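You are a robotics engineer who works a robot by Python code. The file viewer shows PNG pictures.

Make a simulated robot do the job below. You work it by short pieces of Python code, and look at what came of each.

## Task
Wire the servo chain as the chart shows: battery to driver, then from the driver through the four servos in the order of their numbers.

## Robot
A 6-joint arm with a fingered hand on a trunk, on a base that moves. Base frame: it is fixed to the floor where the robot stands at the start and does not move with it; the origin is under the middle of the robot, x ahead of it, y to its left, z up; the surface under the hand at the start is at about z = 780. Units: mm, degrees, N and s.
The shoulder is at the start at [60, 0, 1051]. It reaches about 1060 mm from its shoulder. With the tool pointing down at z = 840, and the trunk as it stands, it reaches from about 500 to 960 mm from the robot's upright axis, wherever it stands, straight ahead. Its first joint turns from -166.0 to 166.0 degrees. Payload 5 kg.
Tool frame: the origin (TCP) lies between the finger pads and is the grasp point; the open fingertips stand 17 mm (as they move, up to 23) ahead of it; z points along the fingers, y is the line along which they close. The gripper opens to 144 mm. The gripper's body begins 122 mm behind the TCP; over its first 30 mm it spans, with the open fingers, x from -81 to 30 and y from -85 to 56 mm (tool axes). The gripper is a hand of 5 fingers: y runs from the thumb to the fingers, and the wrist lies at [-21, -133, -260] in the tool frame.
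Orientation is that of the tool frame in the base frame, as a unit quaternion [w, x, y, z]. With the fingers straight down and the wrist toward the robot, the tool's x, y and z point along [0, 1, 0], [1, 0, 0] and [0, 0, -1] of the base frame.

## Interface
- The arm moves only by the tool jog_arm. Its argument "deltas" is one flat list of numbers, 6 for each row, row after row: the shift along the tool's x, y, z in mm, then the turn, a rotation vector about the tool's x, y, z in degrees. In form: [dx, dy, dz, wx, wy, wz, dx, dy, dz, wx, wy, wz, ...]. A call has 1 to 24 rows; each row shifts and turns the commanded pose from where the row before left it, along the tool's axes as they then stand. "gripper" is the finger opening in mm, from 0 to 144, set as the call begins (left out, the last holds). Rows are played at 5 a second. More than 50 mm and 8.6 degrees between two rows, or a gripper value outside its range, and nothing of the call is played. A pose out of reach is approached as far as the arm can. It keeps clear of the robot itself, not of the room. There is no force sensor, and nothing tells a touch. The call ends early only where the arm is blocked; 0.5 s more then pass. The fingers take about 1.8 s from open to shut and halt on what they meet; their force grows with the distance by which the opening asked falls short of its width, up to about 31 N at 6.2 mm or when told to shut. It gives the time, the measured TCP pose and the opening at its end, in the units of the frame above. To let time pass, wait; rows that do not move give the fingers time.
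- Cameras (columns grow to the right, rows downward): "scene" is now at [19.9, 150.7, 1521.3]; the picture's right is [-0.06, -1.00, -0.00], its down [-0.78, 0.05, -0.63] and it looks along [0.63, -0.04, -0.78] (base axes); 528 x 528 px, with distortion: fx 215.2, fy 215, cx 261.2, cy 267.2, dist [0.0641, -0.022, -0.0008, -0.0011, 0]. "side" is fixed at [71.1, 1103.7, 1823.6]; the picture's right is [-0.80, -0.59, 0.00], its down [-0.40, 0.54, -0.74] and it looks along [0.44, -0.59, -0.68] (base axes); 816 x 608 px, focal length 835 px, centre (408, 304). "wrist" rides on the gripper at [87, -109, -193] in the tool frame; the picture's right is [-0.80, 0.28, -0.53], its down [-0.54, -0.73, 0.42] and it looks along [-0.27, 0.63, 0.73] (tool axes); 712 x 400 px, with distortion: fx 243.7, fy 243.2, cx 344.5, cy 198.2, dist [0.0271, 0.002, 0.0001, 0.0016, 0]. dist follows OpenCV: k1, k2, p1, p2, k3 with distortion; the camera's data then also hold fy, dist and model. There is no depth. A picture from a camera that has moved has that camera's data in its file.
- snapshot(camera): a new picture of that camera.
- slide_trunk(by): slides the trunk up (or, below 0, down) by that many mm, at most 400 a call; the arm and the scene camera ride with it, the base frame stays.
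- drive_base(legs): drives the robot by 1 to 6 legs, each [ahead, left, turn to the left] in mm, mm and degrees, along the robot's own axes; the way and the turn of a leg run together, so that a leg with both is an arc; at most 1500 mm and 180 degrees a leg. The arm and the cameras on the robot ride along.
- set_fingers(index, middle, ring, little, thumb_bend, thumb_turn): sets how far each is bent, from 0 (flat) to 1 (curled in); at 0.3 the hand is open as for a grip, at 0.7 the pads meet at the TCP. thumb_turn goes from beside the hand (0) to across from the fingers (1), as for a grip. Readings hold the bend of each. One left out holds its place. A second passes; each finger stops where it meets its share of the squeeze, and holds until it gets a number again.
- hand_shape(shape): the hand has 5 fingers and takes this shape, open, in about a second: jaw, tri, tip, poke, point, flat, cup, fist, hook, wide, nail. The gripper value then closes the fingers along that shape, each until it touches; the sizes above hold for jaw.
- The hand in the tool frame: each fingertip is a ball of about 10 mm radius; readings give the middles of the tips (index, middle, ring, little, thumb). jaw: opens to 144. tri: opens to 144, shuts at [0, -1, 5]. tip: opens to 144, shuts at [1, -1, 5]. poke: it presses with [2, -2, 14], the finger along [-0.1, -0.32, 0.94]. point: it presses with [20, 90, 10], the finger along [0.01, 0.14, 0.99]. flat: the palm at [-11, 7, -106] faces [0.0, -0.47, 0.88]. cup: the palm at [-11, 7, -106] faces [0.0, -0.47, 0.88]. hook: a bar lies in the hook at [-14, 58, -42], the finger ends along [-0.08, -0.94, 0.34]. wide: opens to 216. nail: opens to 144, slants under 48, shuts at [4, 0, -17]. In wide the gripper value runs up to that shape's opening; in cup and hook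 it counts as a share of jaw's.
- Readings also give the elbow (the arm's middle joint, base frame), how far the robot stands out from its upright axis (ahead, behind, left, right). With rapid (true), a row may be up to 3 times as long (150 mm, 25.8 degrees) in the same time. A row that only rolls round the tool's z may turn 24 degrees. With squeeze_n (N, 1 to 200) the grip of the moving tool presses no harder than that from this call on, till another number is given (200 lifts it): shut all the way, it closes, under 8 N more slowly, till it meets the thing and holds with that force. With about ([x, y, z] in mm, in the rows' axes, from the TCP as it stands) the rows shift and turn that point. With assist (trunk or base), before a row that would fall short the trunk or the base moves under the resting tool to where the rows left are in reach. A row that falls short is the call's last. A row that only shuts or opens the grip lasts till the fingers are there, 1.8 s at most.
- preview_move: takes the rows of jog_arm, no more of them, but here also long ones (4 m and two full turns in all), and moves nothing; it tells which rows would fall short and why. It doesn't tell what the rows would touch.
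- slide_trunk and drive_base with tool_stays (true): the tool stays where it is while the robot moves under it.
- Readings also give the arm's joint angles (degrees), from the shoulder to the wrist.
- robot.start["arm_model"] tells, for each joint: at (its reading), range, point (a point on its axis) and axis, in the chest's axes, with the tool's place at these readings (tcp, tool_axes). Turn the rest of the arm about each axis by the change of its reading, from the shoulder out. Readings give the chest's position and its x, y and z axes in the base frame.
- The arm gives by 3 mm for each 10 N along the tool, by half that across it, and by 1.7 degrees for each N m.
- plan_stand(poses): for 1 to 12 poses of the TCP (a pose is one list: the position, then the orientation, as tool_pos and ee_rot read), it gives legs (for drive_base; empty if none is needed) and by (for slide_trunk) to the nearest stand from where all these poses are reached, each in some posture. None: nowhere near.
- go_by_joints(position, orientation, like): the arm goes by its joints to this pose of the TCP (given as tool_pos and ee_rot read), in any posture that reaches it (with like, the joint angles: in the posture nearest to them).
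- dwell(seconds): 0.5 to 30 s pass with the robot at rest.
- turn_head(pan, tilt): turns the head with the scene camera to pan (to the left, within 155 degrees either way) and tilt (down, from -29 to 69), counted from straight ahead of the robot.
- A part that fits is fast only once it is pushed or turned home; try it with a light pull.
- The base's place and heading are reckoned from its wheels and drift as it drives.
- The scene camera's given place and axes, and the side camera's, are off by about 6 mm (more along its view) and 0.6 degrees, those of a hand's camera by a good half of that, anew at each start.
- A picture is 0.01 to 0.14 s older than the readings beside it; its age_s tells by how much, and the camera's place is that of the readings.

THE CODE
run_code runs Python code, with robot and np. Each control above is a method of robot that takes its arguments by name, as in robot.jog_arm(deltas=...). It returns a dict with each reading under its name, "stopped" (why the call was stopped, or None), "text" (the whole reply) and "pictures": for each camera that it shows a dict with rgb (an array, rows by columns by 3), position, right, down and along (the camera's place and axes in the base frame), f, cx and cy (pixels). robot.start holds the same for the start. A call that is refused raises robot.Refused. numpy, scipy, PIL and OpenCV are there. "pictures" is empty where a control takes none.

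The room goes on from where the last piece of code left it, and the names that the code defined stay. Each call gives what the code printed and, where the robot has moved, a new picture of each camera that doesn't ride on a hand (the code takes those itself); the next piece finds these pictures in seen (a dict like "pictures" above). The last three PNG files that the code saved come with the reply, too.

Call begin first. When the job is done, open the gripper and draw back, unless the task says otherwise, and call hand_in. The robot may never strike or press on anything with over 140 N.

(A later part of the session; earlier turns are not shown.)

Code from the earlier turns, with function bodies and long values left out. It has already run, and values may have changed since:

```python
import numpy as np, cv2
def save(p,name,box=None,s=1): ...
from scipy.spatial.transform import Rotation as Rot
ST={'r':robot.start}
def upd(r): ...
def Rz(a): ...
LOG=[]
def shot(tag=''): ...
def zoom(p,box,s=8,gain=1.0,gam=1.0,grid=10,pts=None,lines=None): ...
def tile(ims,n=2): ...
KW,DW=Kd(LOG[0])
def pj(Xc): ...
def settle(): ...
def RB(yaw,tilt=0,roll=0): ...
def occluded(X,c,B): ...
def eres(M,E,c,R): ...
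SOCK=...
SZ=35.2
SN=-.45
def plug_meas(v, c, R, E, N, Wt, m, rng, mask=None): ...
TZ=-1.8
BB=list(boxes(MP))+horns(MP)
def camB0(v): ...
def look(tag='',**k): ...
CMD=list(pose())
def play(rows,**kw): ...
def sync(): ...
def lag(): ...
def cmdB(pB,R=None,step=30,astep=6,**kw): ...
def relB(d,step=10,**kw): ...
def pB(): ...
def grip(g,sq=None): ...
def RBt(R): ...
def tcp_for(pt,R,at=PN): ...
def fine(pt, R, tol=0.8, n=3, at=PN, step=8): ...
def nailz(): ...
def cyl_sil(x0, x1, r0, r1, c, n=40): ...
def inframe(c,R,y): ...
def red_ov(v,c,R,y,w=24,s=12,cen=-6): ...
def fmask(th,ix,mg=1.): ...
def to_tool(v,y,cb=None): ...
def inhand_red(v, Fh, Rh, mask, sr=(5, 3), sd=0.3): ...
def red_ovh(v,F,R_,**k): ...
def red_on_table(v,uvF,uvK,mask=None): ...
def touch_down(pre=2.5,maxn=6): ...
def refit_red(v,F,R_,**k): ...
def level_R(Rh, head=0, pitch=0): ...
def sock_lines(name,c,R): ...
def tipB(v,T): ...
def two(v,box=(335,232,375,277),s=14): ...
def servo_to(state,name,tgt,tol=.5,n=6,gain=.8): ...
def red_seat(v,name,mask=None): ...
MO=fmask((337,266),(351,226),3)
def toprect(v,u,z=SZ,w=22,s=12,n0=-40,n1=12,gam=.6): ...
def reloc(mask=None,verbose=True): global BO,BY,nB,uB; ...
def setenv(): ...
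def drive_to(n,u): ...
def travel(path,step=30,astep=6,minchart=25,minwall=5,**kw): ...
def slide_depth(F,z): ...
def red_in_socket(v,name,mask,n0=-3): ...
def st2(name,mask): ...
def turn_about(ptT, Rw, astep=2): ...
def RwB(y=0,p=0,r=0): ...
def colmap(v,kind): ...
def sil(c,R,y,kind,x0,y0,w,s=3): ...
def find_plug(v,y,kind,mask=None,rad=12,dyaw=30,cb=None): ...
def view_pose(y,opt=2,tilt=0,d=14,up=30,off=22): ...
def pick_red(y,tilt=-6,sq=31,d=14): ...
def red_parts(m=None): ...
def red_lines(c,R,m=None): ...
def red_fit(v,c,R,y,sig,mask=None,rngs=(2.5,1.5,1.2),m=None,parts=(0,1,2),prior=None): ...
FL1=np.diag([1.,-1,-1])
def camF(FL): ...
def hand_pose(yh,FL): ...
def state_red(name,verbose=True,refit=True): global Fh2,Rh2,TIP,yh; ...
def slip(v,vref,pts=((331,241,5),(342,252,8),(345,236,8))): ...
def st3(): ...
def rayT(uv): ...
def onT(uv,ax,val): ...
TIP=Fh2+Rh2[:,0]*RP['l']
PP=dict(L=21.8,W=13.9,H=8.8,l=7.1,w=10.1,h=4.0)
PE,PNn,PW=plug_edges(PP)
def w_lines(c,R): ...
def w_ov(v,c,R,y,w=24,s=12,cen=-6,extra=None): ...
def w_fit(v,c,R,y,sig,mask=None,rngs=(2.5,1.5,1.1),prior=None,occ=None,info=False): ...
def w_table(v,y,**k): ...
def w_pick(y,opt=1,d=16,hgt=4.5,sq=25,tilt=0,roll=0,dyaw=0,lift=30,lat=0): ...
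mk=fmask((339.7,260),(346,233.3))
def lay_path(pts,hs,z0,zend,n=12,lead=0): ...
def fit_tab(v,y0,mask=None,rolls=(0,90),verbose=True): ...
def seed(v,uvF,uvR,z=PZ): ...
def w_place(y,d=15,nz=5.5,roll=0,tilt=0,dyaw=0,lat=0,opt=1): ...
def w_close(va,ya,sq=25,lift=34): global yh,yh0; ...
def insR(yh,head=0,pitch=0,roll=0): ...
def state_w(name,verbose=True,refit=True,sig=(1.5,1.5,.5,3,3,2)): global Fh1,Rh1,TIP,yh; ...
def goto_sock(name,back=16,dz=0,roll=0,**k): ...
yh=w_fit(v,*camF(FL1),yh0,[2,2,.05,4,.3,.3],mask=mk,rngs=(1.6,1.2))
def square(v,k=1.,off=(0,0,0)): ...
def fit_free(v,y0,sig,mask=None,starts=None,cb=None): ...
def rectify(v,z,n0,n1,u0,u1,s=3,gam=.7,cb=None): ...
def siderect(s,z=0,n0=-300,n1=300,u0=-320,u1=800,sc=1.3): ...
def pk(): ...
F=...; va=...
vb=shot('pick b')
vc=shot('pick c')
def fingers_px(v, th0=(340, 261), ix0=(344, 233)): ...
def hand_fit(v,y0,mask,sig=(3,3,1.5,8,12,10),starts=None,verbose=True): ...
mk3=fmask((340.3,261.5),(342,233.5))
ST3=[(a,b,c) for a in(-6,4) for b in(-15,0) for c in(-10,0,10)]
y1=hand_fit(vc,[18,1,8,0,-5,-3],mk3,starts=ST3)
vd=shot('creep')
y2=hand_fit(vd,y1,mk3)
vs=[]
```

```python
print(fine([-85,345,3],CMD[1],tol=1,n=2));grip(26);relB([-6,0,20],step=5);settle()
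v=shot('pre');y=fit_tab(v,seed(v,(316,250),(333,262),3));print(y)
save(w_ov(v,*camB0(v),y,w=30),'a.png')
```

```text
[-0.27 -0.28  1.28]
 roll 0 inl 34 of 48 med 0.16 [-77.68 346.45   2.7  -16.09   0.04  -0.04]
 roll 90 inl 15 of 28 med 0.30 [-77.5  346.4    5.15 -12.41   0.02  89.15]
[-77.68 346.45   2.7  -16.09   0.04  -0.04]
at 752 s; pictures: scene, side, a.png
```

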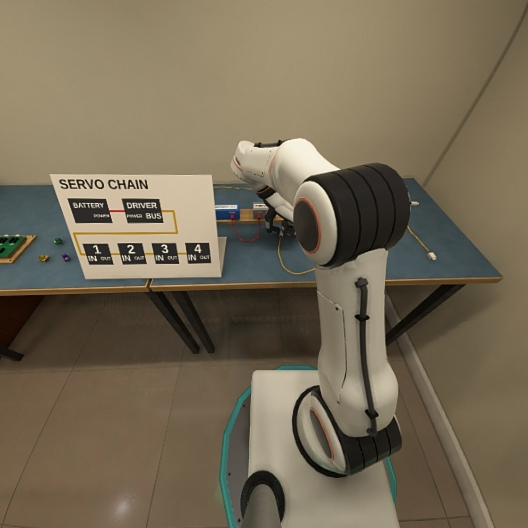

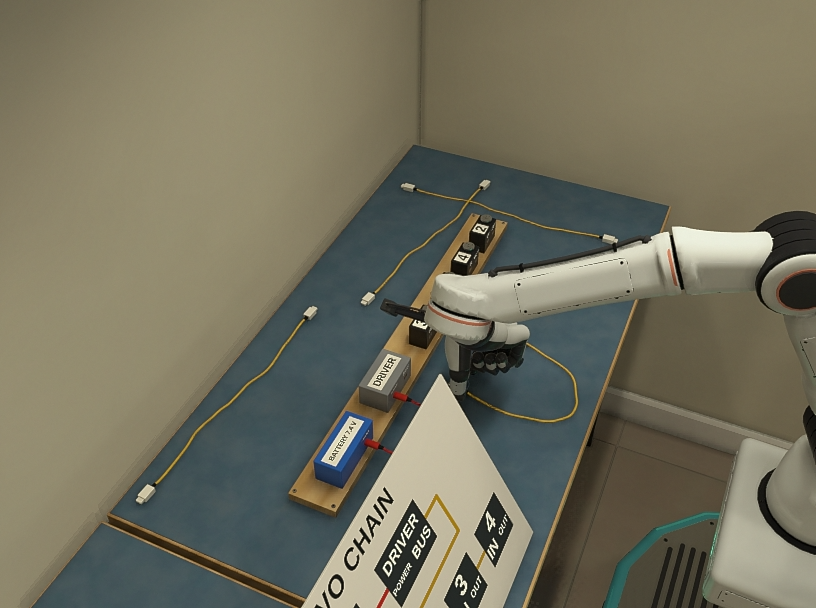

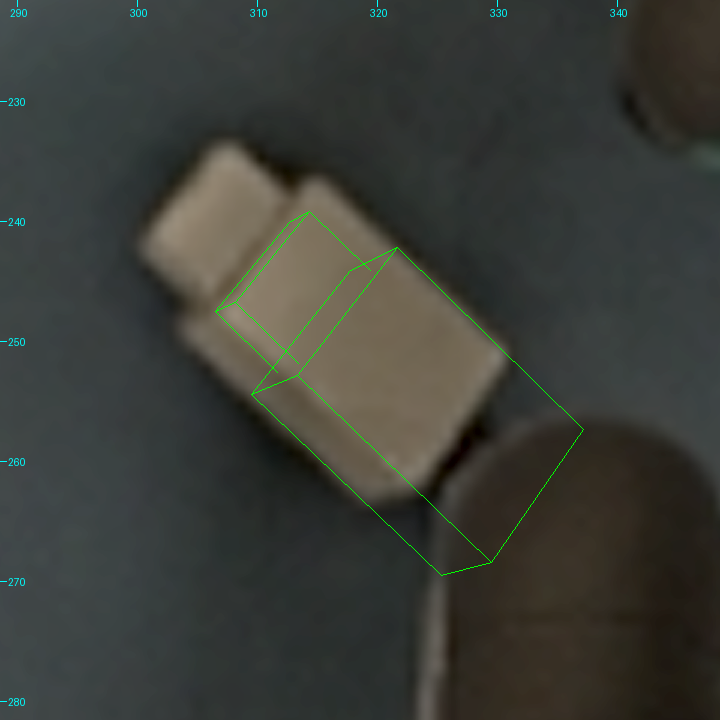

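```python
from scipy.ndimage import gaussian_filter
from scipy.optimize import least_squares
PP['h']=5.0
def box_faces(x0,x1,w,h):
    w/=2;h/=2
    return [(np.array([[x0,-w,h],[x1,-w,h],[x1,w,h],[x0,w,h]]),[0,0,1]),(np.array([[x0,-w,-h],[x1,-w,-h],[x1,w,-h],[x0,w,-h]]),[0,0,-1]),
            (np.array([[x0,w,-h],[x1,w,-h],[x1,w,h],[x0,w,h]]),[0,1,0]),(np.array([[x0,-w,-h],[x1,-w,-h],[x1,-w,h],[x0,-w,h]]),[0,-1,0]),
            (np.array([[x1,-w,-h],[x1,w,-h],[x1,w,h],[x1,-w,h]]),[1,0,0]),(np.array([[x0,-w,-h],[x0,w,-h],[x0,w,h],[x0,-w,h]]),[-1,0,0])]
def poly_cov(P,X,Y,soft=.5):
    # smooth coverage of a convex polygon on the grid X,Y
    a=P;b=np.roll(P,-1,0);e=b-a;L=np.linalg.norm(e,axis=1)+1e-9;A=np.cross(a,b).sum()
    if abs(A)<1e-3:return np.zeros_like(X)
    c=np.ones_like(X);s=np.sign(A)
    d=[s*(e[k,0]*(Y-a[k,1])-e[k,1]*(X-a[k,0]))/L[k] for k in range(len(P))];d=[np.clip(x/soft+.5,0,1) for x in d]
    return np.clip(d[0]+d[2]-1,0,1)*np.clip(d[1]+d[3]-1,0,1)
def cap_cov(a,dr,r,X,Y,soft=.5):
    dr=np.array(dr,float)/np.hypot(*dr);t=np.clip((X-a[0])*dr[0]+(Y-a[1])*dr[1],0,None)
    return np.clip((r-np.hypot(X-a[0]-t*dr[0],Y-a[1]-t*dr[1]))/soft+.5,0,1)
PSF=[.62,1.3,.6]
def rfit(v,cR,y0,sig,fing=None,box=None,occ=None,prior=None,dims=None,full=False,psf=None):
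    c,R=cR;y0=np.array(y0,float);prior=y0 if prior is None else np.array(prior,float);sig=np.array(sig,float);psf=psf or PSF
    if box is None:
        cc,RR=inframe(c,R,y0);q=pj((np.array([[x,a,b] for x in(-22,7) for a in(-7,7) for b in(-4.4,4.4)])-cc)@RR);box=(*(np.floor(q.min(0))-5).astype(int),*(np.ceil(q.max(0))+5).astype(int))
    x0,y0_,x1,y1=box;I=v['rgb'][y0_:y1,x0:x1].astype(float).reshape(-1,3);X,Y=np.meshgrid(np.arange(x0-.25,x1-.5,.5),np.arange(y0_-.25,y1-.5,.5))
    Xp,Yp=np.meshgrid(np.linspace(-1,1,x1-x0),np.linspace(-1,1,y1-y0_));Xp=Xp.ravel();Yp=Yp.ravel()
    W=np.ones(len(I))
    if occ is not None: W=W*(occ[y0_:y1,x0:x1].ravel()==0)
    m=dict(PP);m.update(dims or {});FB=box_faces(-m['L'],0,m['W'],m['H']);FN=box_faces(0,m['l'],m['w'],m['h'])[:5]
    def layers(p):
        cc,RR=inframe(c,R,p[:6]);out=[]
        for F in ((FB,FN) if cc[0]>0 else (FN,FB)):
            Ls=[poly_cov(pj((P-cc)@RR),X,Y) for P,n in F if np.dot(n,cc-P.mean(0))>0];tot=np.clip(sum(Ls),0,1);out=[o*(1-tot) for o in out]+Ls
        npl=len(out)
        if fing is not None:
            for Lf in (cap_cov(p[8:10],(12,-24),10.0,X,Y),cap_cov(p[6:8],(.5,35),12.2,X,Y)): out=[o*(1-Lf) for o in out]+[Lf]
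        out=np.array(out);out=out.reshape(len(out),y1-y0_,2,x1-x0,2).mean((2,4))
        g=gaussian_filter(out,(0,psf[0],psf[0]),mode='nearest');g=g+psf[2]*(g-gaussian_filter(g,(0,psf[1],psf[1]),mode='nearest'))
        return g.reshape(len(g),-1),npl
    def model(p,w):
        L,npl=layers(p);bg=1-L.sum(0);pl=L[:npl].sum(0);B=[bg,bg*Xp,bg*Yp,bg*Xp*Yp,bg*Xp**2,bg*Yp**2,pl*Xp,pl*Yp,pl*Xp*Xp,pl*Xp*Yp]+list(L)
        for l in L[npl:]:B+=[l*Xp,l*Yp]
        B=np.array(B).T;Bw=B*w[:,None];k=np.linalg.solve(Bw.T@Bw+np.eye(B.shape[1])*.02,Bw.T@(I*w[:,None]));return B@k
    p=np.r_[y0,np.ravel(fing)] if fing is not None else y0.copy();pr=np.r_[prior,np.ravel(fing)] if fing is not None else prior;sg=np.r_[sig,[3]*4] if fing is not None else sig
    w=W.copy();sc=np.r_[1,1,1,4,4,4,1,1,1,1][:len(p)]
    for it in range(2):
        f=lambda z:np.r_[((model(z*sc,w)-I)*w[:,None]).ravel()/25,(z*sc-pr)/sg]
        def jac(z):
            f0=f(z);return np.array([(f(z+np.eye(len(z))[i]*.05)-f0)/.05 for i in range(len(z))]).T
        s=least_squares(f,p/sc,jac,max_nfev=14,xtol=1e-4,ftol=1e-4);p=s.x*sc
        r=np.linalg.norm(model(p,w)-I,axis=1)/1.73;w=W/np.sqrt(1+(r/6)**2)
    rms=np.sqrt((r**2*W).sum()/W.sum());sd=np.sqrt(np.diag(np.linalg.inv(s.jac.T@s.jac)))*sc
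    out=dict(y=p[:6],fing=p[6:].reshape(-1,2),rms=rms,sd=sd[:6],box=box)
    if full:out['im']=np.clip(model(p,w),0,255).reshape(y1-y0_,x1-x0,3).astype(np.uint8)
    return out
def rshow(v,o,s=10):
    x0,y0,x1,y1=o['box'];return np.hstack([zoom(v,o['box'],s,gam=.6),zoom(o['im'],(0,0,x1-x0,y1-y0),s,gam=.6,grid=0)])
y=find_plug(v,y,'white');y=fit_tab(v,y)
import time;t0=time.time()
o=rfit(v,camB0(v),y,[3,3,5,8,8,8],occ=MO,full=True);print(o['y'],o['sd'],o['rms'],time.time()-t0)
ims=[rshow(v,o)]
for x,f_ in((vs[0],[(338.5,262),(345.5,235)]),(vc,[(340.3,261.5),(342,233.5)])):
    o=rfit(x,camF(FL1),[19,.5,7,-3,-8,-3],[3,3,2,8,12,10],fing=f_,full=True);print(o['y'],o['sd'],o['rms'],o['fing'].ravel());ims.append(rshow(x,o))
save(tile(ims,1),'a.png')
```

```text
roll 0 inl 76 of 92 med 0.15 [-69.37 344.55   2.7  -14.41  -0.07  -0.1 ]
 roll 90 inl 36 of 57 med 0.30 [-68.87 343.79   5.14 -15.02   0.14  88.27]
[-69.08 344.63   3.08 -14.25   0.49  -2.52] [0.25 0.25 0.61 0.89 1.73 1.43] 3.7726476833403155 0.43203210830688477
[19.83  2.15  6.73 -1.91 -7.47 -7.11] [0.25 0.42 0.71 1.41 2.21 3.14] 5.159077794306597 [337.02 262.   344.73 234.73]
[ 19.92   4.9    8.31   8.66 -11.56   0.55] [0.23 0.36 0.65 1.49 2.14 2.47] 5.208615575338115 [340.34 261.68 340.86 232.48]
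at 752 s; pictures: a.png
```

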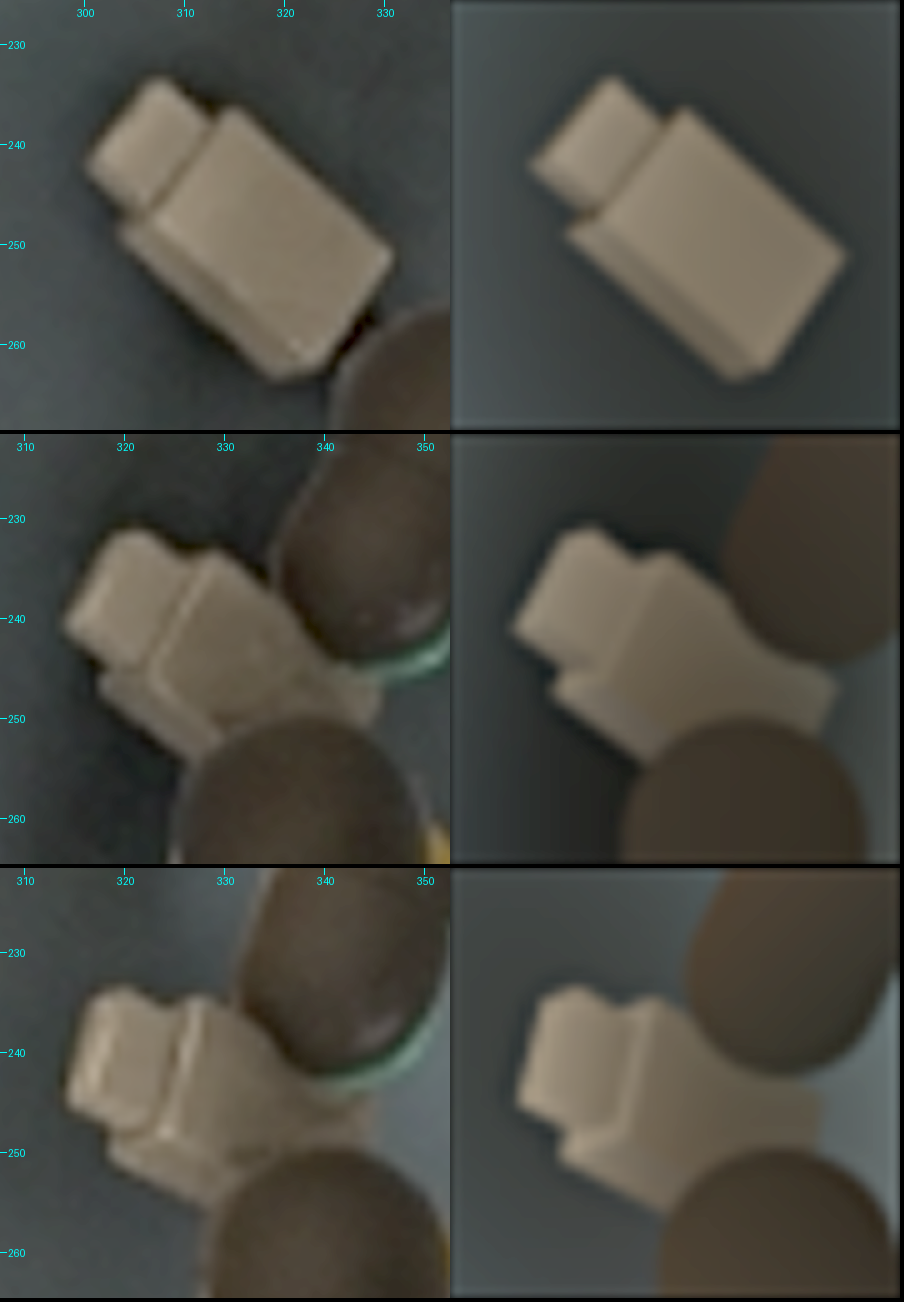

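```python
def last(tag,k=-1): return [x for x in LOG if x['tag']==tag][k]
DS=[(v,y),(last('again'),np.r_[-21.04,346.41,2.7,-17.86,0,0]),(last('tipped'),np.r_[-67.01,354.81,2.7,-18.93,0,0]),(last('edge'),np.r_[-69.87,337.44,5.15,-15.35,0,90]),(last('after'),np.r_[-65.18,348.53,5.15,-23.41,0,90]),(last('pick a',-4),np.r_[-67.38,355.16,2.7,-18.79,0,0])]
def occmask(v,cb=None,z=(0,),mg=1.5):
    c,R=cb or v['cb'];m=np.zeros((400,712),np.uint8)
    return m
print(BB)
keys=['L','W','H','l','w','h']
def tot(q,ret=False):
    dims=dict(zip(keys,q[:6]));psf=list(q[6:]);r=[]
    for i,(x,yy) in enumerate(DS):
        yy=yy.copy();yy[2]=TZ+(dims['H'] if abs(yy[5])<45 else dims['W'])/2
        occ=MO.copy()
        if i==1:occ[:, :278]=1
        o=rfit(x,camB0(x),yy,[3,3,.02,8,.1,.1],occ=occ,dims=dims,psf=psf,box=BOX[i],full=ret);r.append(o)
    return r if ret else np.mean([o['rms'] for o in r])
BOX=[rfit(x,camB0(x),yy,[3,3,.02,8,.1,.1],occ=MO)['box'] for x,yy in DS]
q=np.array([PP[k] for k in keys]+PSF);t0=time.time();print(tot(q),time.time()-t0)
for rep in range(2):
    for i,st in ((6,.1),(8,.3),(7,.3),(0,.3),(1,.3),(2,.3),(3,.3),(4,.3),(5,.4)):
        f=[tot(q+np.eye(9)[i]*st*k) for k in(-1,0,1)];cur=f[0]+f[2]-2*f[1]
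        q[i]+=st*(np.clip((f[0]-f[2])/(2*cur),-1.5,1.5) if cur>0 else (1 if f[2]<f[0] else -1))
    print(q,tot(q),time.time()-t0)
    if time.time()-t0>100:break
```

```text
[array([[ -9.43, -99.53,   0.  ],
       [ 68.19, 647.88,  14.42]]), array([[  0.  , -45.7 ,  14.42],
       [ 32.47,  15.7 ,  54.32]]), array([[  0.  ,  49.27,  14.42],
       [ 32.47, 110.67,  54.32]]), array([[  0.  , 144.24,  14.42],
       [ 32.47, 205.64,  54.32]]), array([[  0.  , 239.21,  14.42],
       [ 32.47, 300.61,  54.32]]), array([[  0.  , 365.33,  14.42],
       [ 51.41, 454.08,  56.05]]), array([[  0.  , 507.63,  14.42],
       [ 45.28, 610.95,  56.27]]), (array([  4.  , -43.  ,  54.32]), array([ 29.  , -18.  ,  61.32])), (array([ 4.  , 51.97, 54.32]), array([29.  , 76.97, 61.32])), (array([  4.  , 146.94,  54.32]), array([ 29.  , 171.94,  61.32])), (array([  4.  , 241.91,  54.32]), array([ 29.  , 266.91,  61.32]))]
5.8570654450050545 1.089167833328247
[21.56 14.14  8.97  6.9   9.65  4.76  0.55  1.4   0.64] 5.690237977798225 40.45229434967041
[21.59 14.    9.07  6.94  9.81  4.58  0.58  1.36  0.64] 5.662086287845434 73.81492781639099
at 752 s; pictures: none, as the robot has not moved
```

```python
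PP.update(L=21.6,W=14.,H=9.05,l=6.95,w=9.8,h=4.6);PSF[:]=[.58,1.36,.64];PZ=TZ+4.52
def tab_fit(v,y,occ=None,roll=0):
    o=rfit(v,camB0(v),[y[0],y[1],PZ if roll==0 else TZ+7,y[3],0,roll],[3,3,.02,8,.1,.1],occ=MO if occ is None else occ,full=True);return o
def intool(v,y):
    F,Rp=to_tool(v,np.array(y));return np.r_[FL1.T@F,Rot.from_matrix(FL1.T@Rp).as_euler('ZYX',degrees=True)]
def w_down(y,d=14.5,nz=1.2,roll=0,tilt=0,dyaw=0,lat=0,minchart=15):
    # nails round the plug, down to the table; corrected by the picture
    dv=Rz(y[3])@np.array([1.,0,0]);G=y[:3]-dv*d+Rz(y[3])@np.array([0,lat,0]);Rg=RB(y[3]-90+dyaw,tilt,roll)
    travel([(tcp_for([G[0],G[1],18],Rg),Rg)],step=8,astep=4,minchart=minchart)
    fine([G[0],G[1],nz+4],Rg,tol=.8,n=2)
    va=shot('pick 0');o=tab_fit(va,y);y=o['y'];dv=Rz(y[3])@np.array([1.,0,0]);G=y[:3]-dv*d+Rz(y[3])@np.array([0,lat,0])
    for i in range(5):
        e=nailz()-[G[0],G[1],nz]
        if abs(e[:2]).max()<.9 and e[2]<.5:break
        if lag()[2]>3 and abs(e[:2]).max()<1.2:break
        relB([-.7*e[0],-.7*e[1],-.85*np.clip(e[2],-1,6)*(lag()[2]<2.5)],step=2);settle()
    va=shot('pick a');o=tab_fit(va,y);print('nail',nailz(),'lag',lag(),'plug',o['y'][:4],'rms %.1f'%o['rms'],'in tool',intool(va,o['y']))
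    return va,o
FG0=[(339.5,262),(345,234)]
def hfit(v,y0,fing=None,sig=(3,3,1.5,8,8,6),prior=None,occ=None):
    o=rfit(v,camF(FL1),y0,sig,fing=FG0 if fing is None else fing,prior=prior,occ=occ,full=True,box=(304,222,358,266));return o
def pr(o,t=''): print(t,np.round(o['y'],1).tolist(),'rms %.1f'%o['rms'],'fing',np.round(o['fing'].ravel(),1).tolist(),'gap',ST['r']['finger_gap'])
y=tab_fit(v,y)['y']
va,oa=w_down(y,d=14.5,nz=1.3,roll=5)
print(grip(0,8));vb=shot('pick b');ob=hfit(vb,intool(va,oa['y']));pr(ob,'shut');print(nailz())
relB([0,0,32],step=6);ims=[rshow(va,oa,8),rshow(vb,ob,8)];oc=ob
for k in range(3):
    settle();vc=shot('pick c');oc=hfit(vc,oc['y'],oc['fing'],prior=ob['y']);pr(oc,'lift')
    if k!=1:ims.append(rshow(vc,oc,8))
    settle()
save(tile(ims,2),'a.png')
```

```text
at [-86.3  348.22  11.87] lag [ 0.63 -0.81 -0.11] q [-18.8  29.1  80.4 -61.3 108.   92.1]
nail [-84.09 348.75   2.22] lag [ 1.95 -2.06  2.9 ] plug [-70.64 344.48   2.72 -14.77] rms 4.3 in tool [17.73 -0.39  6.74 -0.83  0.47 -4.87]
10.8
shut [18.7, -0.7, 7.3, -1.3, 2.5, -5.1] rms 6.3 fing [339.7, 259.2, 349.2, 231.8] gap 10.8
[-84.09 348.75   0.52]
lift [18.6, -0.5, 7.0, -0.9, 1.0, -3.9] rms 6.2 fing [340.1, 259.6, 347.0, 230.7] gap 10.0
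lift [18.6, -0.4, 7.1, -0.8, 1.0, -4.2] rms 6.5 fing [340.1, 259.6, 347.0, 230.7] gap 10.0
lift [19.1, 0.2, 7.6, -2.0, 1.2, -4.4] rms 6.2 fing [339.5, 259.9, 346.9, 231.7] gap 8.3
at 768 s; pictures: scene, side, a.png
```

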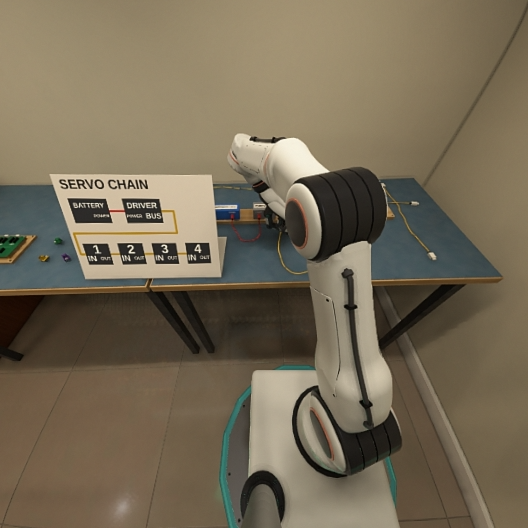

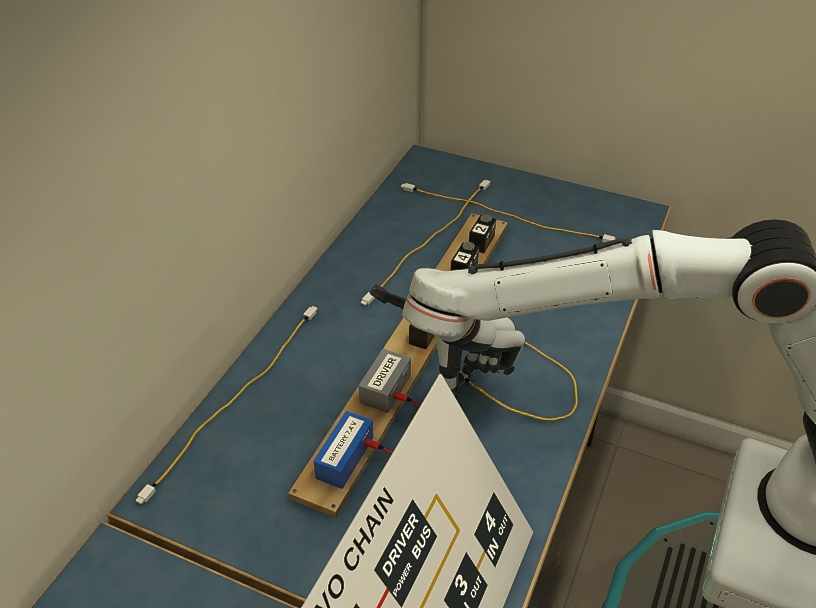

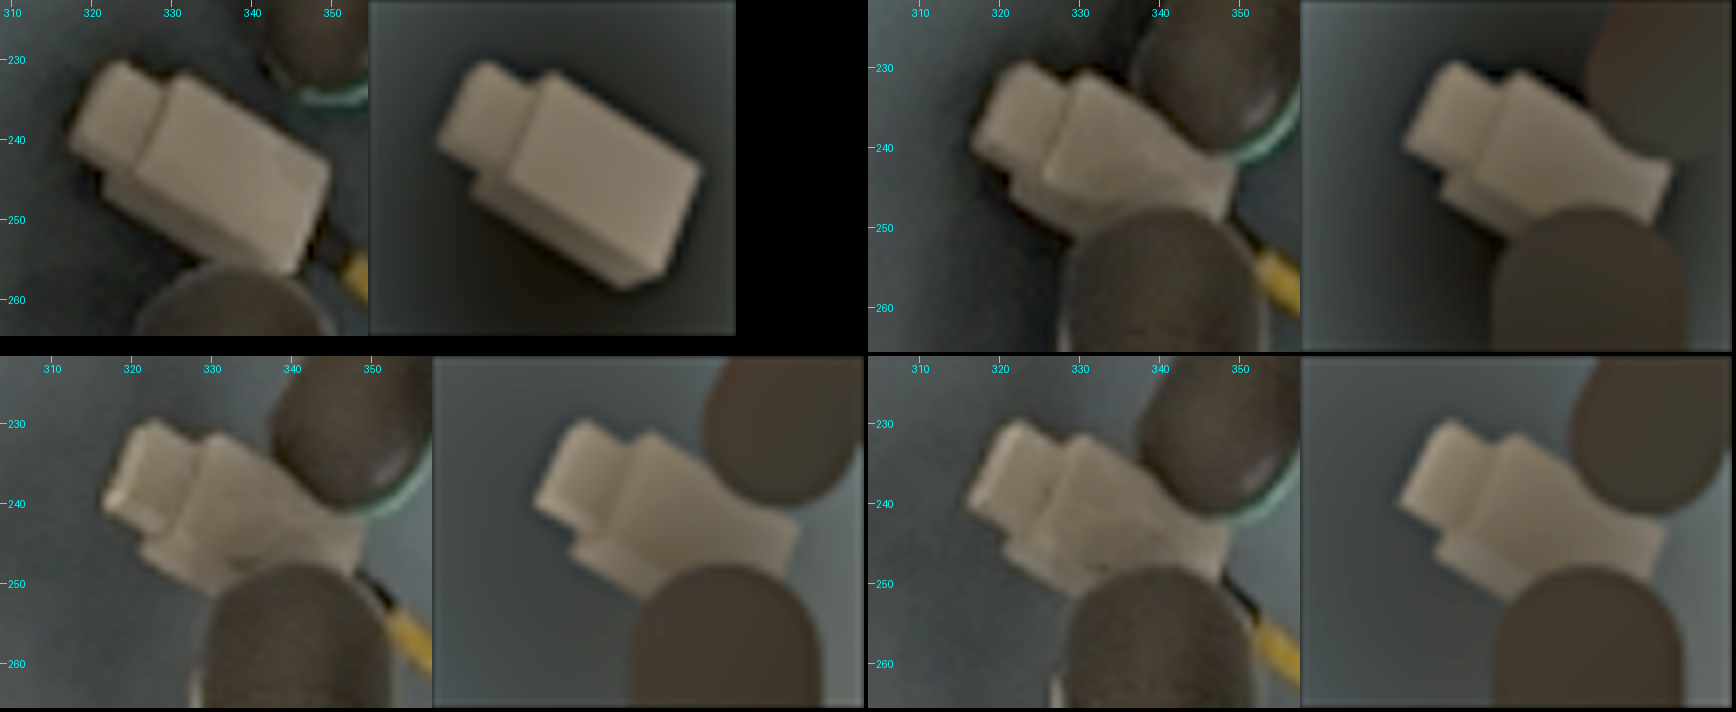

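```python
def occ_img(v,z=SZ,box=(300,215,365,275),dil=3):
    c,R=v['cb'];x0,y0,x1,y1=box;U,V=np.meshgrid(np.arange(x0,x1),np.arange(y0,y1));n=cv2.undistortPoints(np.stack([U,V],-1).reshape(-1,1,2).astype(float),KW,DW)[:,0]
    d=np.c_[n,np.ones(len(n))]@R.T;X=c+d*((z-c[2])/d[:,2])[:,None];m=np.zeros((400,712),np.uint8);m[y0:y1,x0:x1]=occluded(X,c,BB[1:]).reshape(U.shape)
    return cv2.dilate(m,np.ones((dil,dil),np.uint8))
H={'y':oc['y'].copy(),'fing':oc['fing'].copy(),'prior':np.r_[19,0.1,7.2,-1.5,1,-4.3]}
def state_w(name,verbose=True,refit=True,sig=(2.5,2.5,.6,5,3,2)):
    global yh,TIP,Rh1,Fh1
    v=look(name,mask=mk);pt,Rt=v['tb']
    if ST['r']['finger_gap']<H.get('mingap',1.5):raise RuntimeError('plug lost? gap %.1f'%ST['r']['finger_gap'])
    o=hfit(v,H['y'],H['fing'],sig=sig,prior=H['prior'],occ=occ_img(v));v['o']=o;H['y']=o['y'];H['fing']=o['fing'];yh=o['y']
    Fh1,Rh1=hand_pose(yh,FL1);TIP=Fh1+Rh1[:,0]*PP['l'];e=tipB(v,TIP)-[SN,SOCK[name],SZ];ang=Rot.from_matrix(Rt@Rh1).as_euler('ZYX',degrees=True)
    v['e']=e;v['ang']=ang;v['tcp']=pt
    if verbose:print(v['id'],'tip',np.round(e,1).tolist(),'ypr',np.round(ang,1).tolist(),'yh',np.round(yh,1).tolist(),'f',np.round(o['fing'].ravel(),1).tolist(),'rms %.1f'%o['rms'],'lag',np.round(lag(),1).tolist(),'gap',ST['r']['finger_gap'])
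    return v,e
yh=H['y'];goto_sock('BUS',18,dz=4,roll=1.5)
v,e=state_w('BUS');ims=[rshow(v,v['o'],8)]
square(v,off=(0,0,1.5))
v,e=servo_to(state_w,'BUS',[-14,0,0],tol=.6);ims.append(rshow(v,v['o'],8))
save(tile(ims,1),'a.png');save(zoom(v,(260,220,380,340),6,gam=.6),'b.png')
```

```text
at [-43.48 387.68  29.97] lag [ 0.83  0.33 -1.13] q [-21.4  30.6  75.3 -61.3 101.3  83. ]
238 tip [-16.9, -0.7, 1.6] ypr [1.1, -2.3, 1.8] yh [18.7, -0.3, 7.0, -0.6, -0.9, -4.4] f [339.3, 260.2, 347.0, 231.6] rms 6.3 lag [0.8, 0.2, -1.0] gap 8.6
239 tip [-16.9, -1.9, 1.2] ypr [-0.7, 1.0, 1.2] yh [18.7, -0.6, 7.1, -1.4, -0.1, -4.4] f [339.4, 259.8, 347.2, 231.5] rms 7.0 lag [1.3, -0.3, -2.7] gap 8.9
240 tip [-13.4, 0.0, 0.2] ypr [-0.6, 1.0, 0.8] yh [18.8, -0.5, 7.1, -1.3, -0.1, -4.7] f [339.4, 259.8, 347.3, 231.6] rms 7.0 lag [2.6, -1.8, -0.6] gap 8.9
at 774 s; pictures: scene, side, a.png, b.png
```

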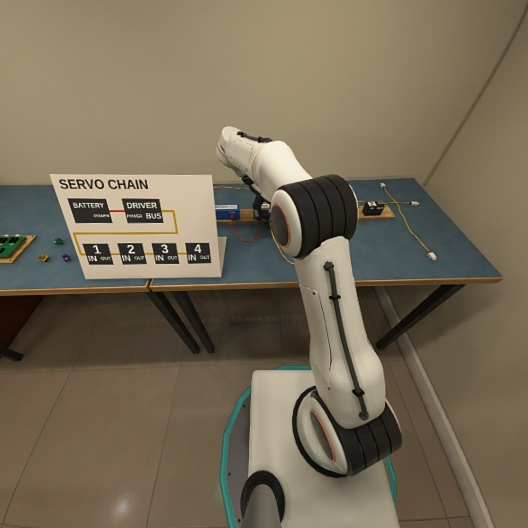

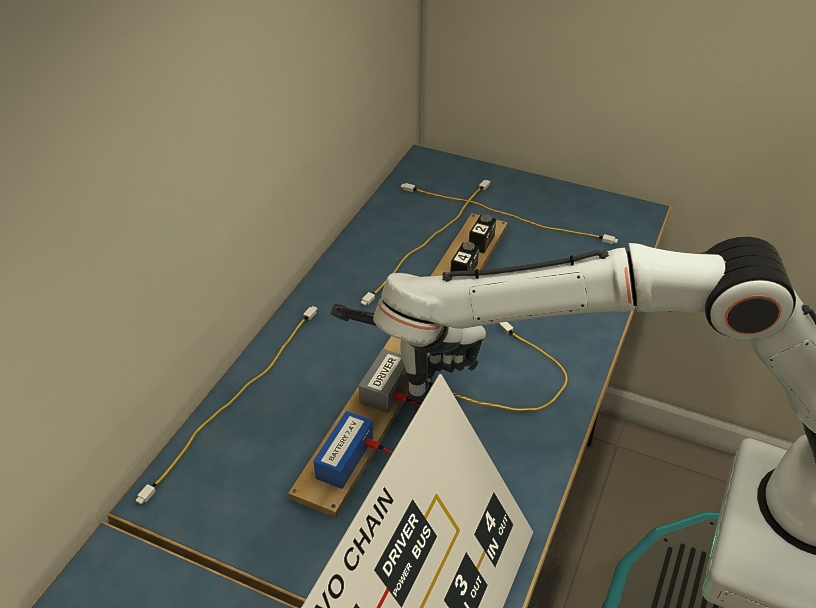

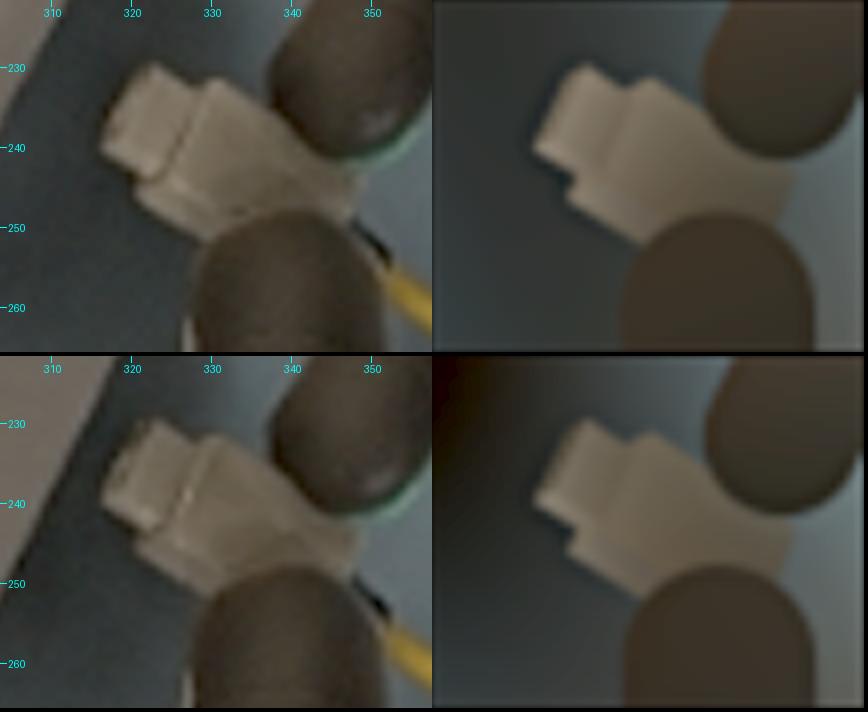

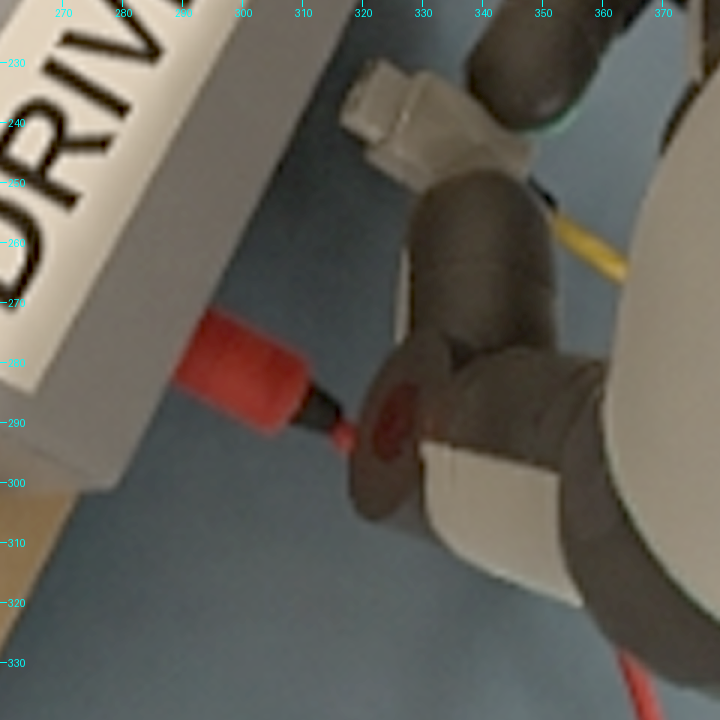

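```python
H['prior']=H['y'].copy()
v,e=servo_to(state_w,'BUS',[-2,0,0],tol=.4,gain=.7);ims=[rshow(v,v['o'],6)]
def push(name,n=4,st=2,kc=.4,ims=None,maxslip=1.5):
    x0=H['y'][0];v,e=None,H.get('e')
    for i in range(n):
        e=LOG[-1]['e'];relB([st,-kc*e[1],-kc*e[2]],step=2);v,e=state_w(name)
        if ims is not None:ims.append(rshow(v,v['o'],6))
        if x0-H['y'][0]>maxslip or e[0]>7.3:break
    return v,e
v,e=push('BUS',3,2,ims=ims)
save(tile(ims,2),'a.png');save(zoom(v,(260,220,380,340),6,gam=.6),'b.png')
```

```text
241 tip [-13.5, -0.0, 0.1] ypr [-0.4, 0.5, 0.5] yh [18.7, -0.6, 7.0, -1.1, -0.6, -5.1] f [339.4, 259.8, 347.2, 231.6] rms 7.0 lag [2.6, -1.8, -0.6] gap 8.9
242 tip [-2.2, 0.5, -0.3] ypr [-1.0, -1.0, 1.3] yh [19.3, -0.6, 7.1, -1.5, -2.1, -4.3] f [339.6, 259.2, 347.2, 231.8] rms 7.5 lag [1.1, 0.5, -2.4] gap 8.9
243 tip [-2.2, 0.7, 0.6] ypr [-1.0, -0.4, 0.8] yh [19.4, -0.3, 7.1, -1.6, -1.4, -4.7] f [339.7, 258.8, 347.1, 231.9] rms 8.2 lag [0.6, 0.3, -0.6] gap 8.9
244 tip [-1.7, 0.7, 0.5] ypr [-0.6, 0.0, 0.9] yh [19.2, -0.2, 7.1, -1.3, -1.0, -4.7] f [339.7, 259.0, 347.1, 231.9] rms 7.0 lag [1.8, 0.4, -0.8] gap 9.0
245 tip [-1.9, 0.7, 0.4] ypr [0.6, -0.6, 1.1] yh [18.8, -0.0, 7.0, 0.0, -1.6, -4.4] f [340.7, 258.7, 346.9, 231.8] rms 7.7 lag [2.1, 0.6, -0.5] gap 8.1
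246 tip [-1.3, 1.1, -0.4] ypr [0.9, 1.2, 0.9] yh [19.5, 0.1, 7.2, 0.2, 0.3, -4.6] f [340.8, 259.2, 347.0, 231.7] rms 6.7 lag [1.1, 1.5, -1.5] gap 8.1
247 tip [-1.6, 0.8, -0.5] ypr [2.8, 1.4, 1.1] yh [19.4, 0.7, 7.1, 2.0, 0.7, -4.5] f [340.9, 259.8, 346.9, 231.8] rms 8.0 lag [1.6, 1.6, -0.8] gap 7.9
248 tip [-0.7, -0.2, 0.3] ypr [1.9, 0.2, 1.2] yh [18.8, 0.8, 7.1, 1.2, -0.6, -4.5] f [340.6, 259.4, 346.8, 231.8] rms 7.2 lag [2.2, 0.3, -0.6] gap 9.0
249 tip [1.2, 0.4, 0.7] ypr [-0.1, 1.0, 0.1] yh [19.1, 1.6, 7.0, -0.9, 0.0, -5.4] f [339.9, 260.1, 346.7, 232.3] rms 6.2 lag [0.3, 1.6, 0.1] gap 7.8
250 tip [1.0, 0.7, 1.0] ypr [-0.0, 1.9, 0.1] yh [17.3, 2.3, 7.2, -0.9, 0.9, -5.5] f [339.8, 260.5, 346.7, 232.7] rms 6.3 lag [0.1, 0.8, 0.5] gap 7.2
at 784 s; pictures: scene, side, a.png, b.png
```

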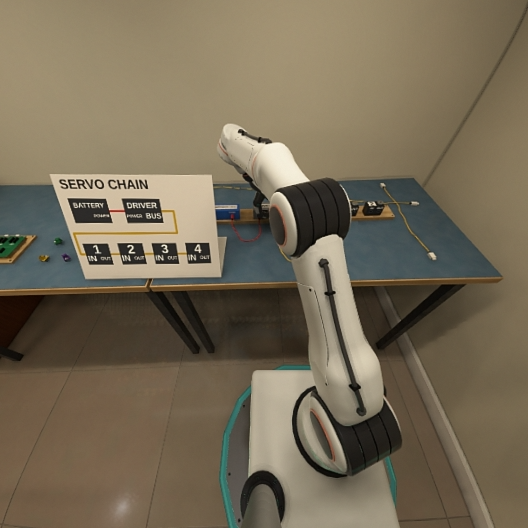

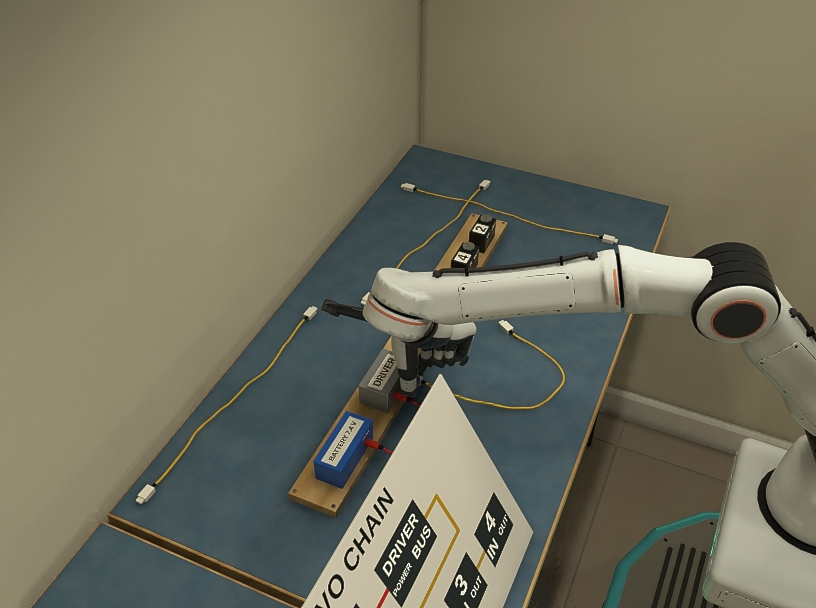

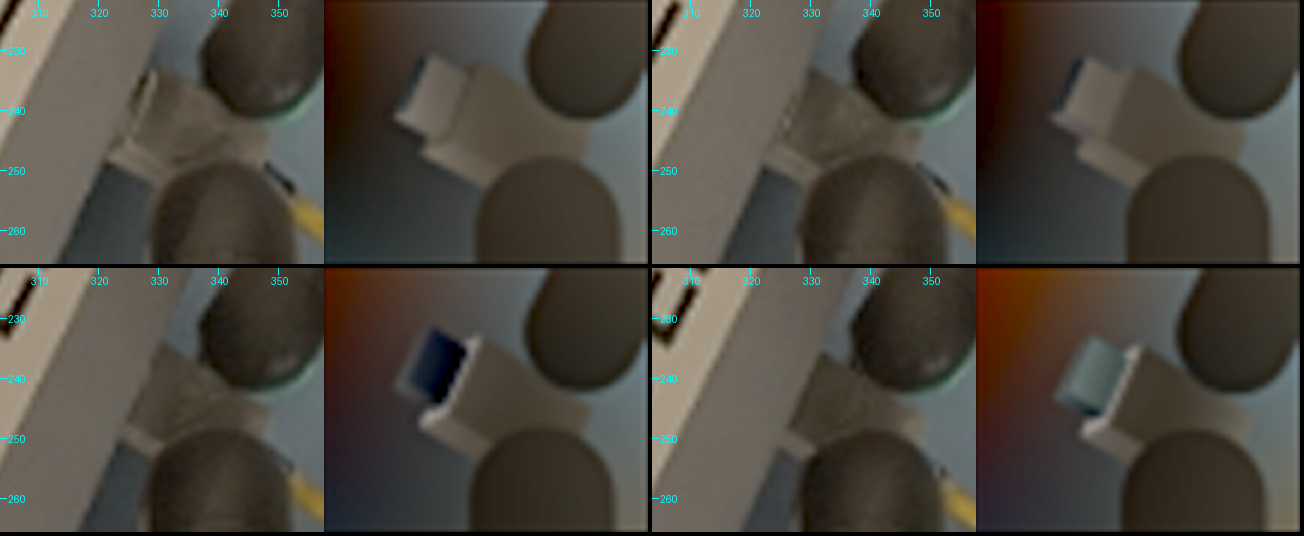

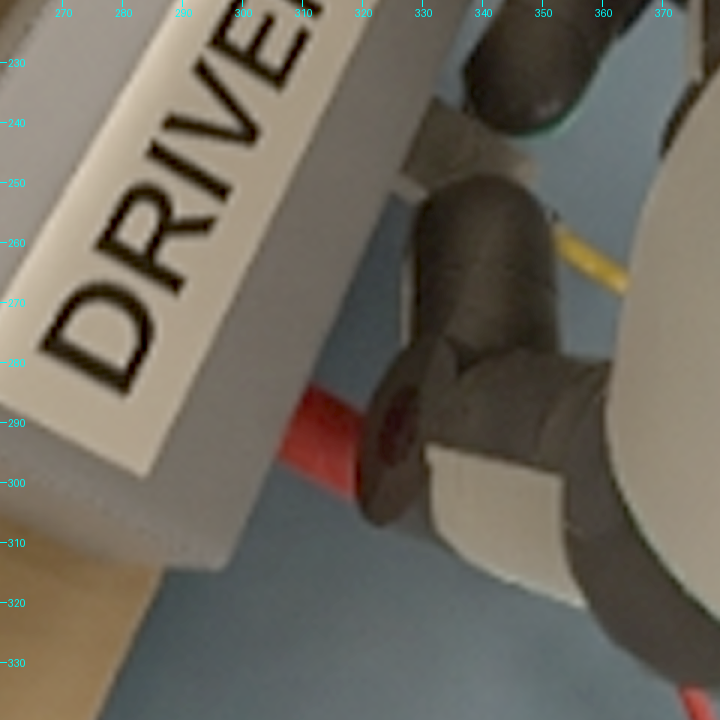

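```python
def chroma(v):
    I=v['rgb'].astype(float);c=(I[...,0]-I[...,2])/(I.sum(-1)/3+15);return np.repeat(np.clip(128+c*350,0,255)[...,None],3,-1).astype(np.uint8)
L_=[LOG[i] for i in (241,244,248,249,250)]
save(tile([zoom(x,(322,228,360,266),8,gam=.6,gain=1.4) for x in L_]+[zoom(chroma(x),(322,228,360,266),8) for x in L_],5),'a.png')
for x in L_:print(x['id'],x['tcp'])
```

```text
241 [-39.78 388.5   28.81]
244 [-28.42 388.86  28.92]
248 [-26.97 386.6   28.76]
249 [-25.4  386.67  29.19]
250 [-23.79 386.34  29.32]
at 784 s; pictures: a.png
```

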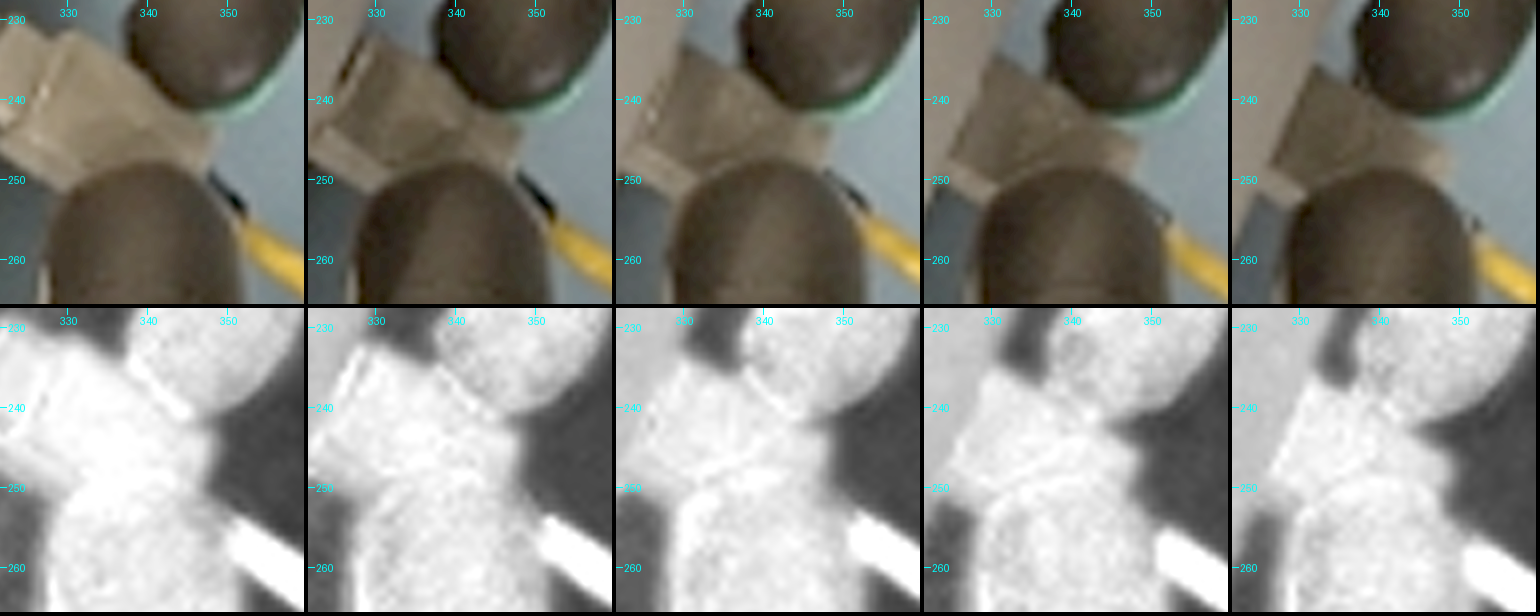

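```python
relB([-3,0,0],step=2);v,e=state_w('BUS');ims=[zoom(v,(310,222,360,266),8,gam=.6,gain=1.4)]
relB([-14,0,0],step=4);H['prior']=H['y'].copy();v,e=state_w('BUS',sig=(3,3,2,6,8,6));ims+=[zoom(v,(310,222,360,266),8,gam=.6,gain=1.4),zoom(LOG[241],(310,222,360,266),8,gam=.6,gain=1.4)]
save(tile(ims,3),'a.png');save(rshow(v,v['o'],10),'b.png')
```

```text
251 tip [-1.5, -0.5, -0.2] ypr [-2.3, 1.6, -0.2] yh [17.5, 1.6, 7.1, -3.1, 0.5, -5.6] f [339.3, 260.3, 346.5, 232.3] rms 7.5 lag [0.1, -0.7, -1.1] gap 7.2
252 tip [-16.3, -1.7, -2.1] ypr [-0.0, -2.3, -4.6] yh [16.5, 0.7, 5.6, -0.5, -3.3, -10.1] f [338.8, 260.1, 346.4, 232.2] rms 7.1 lag [0.4, -1.4, -1.0] gap 7.2
at 787 s; pictures: scene, side, a.png, b.png
```

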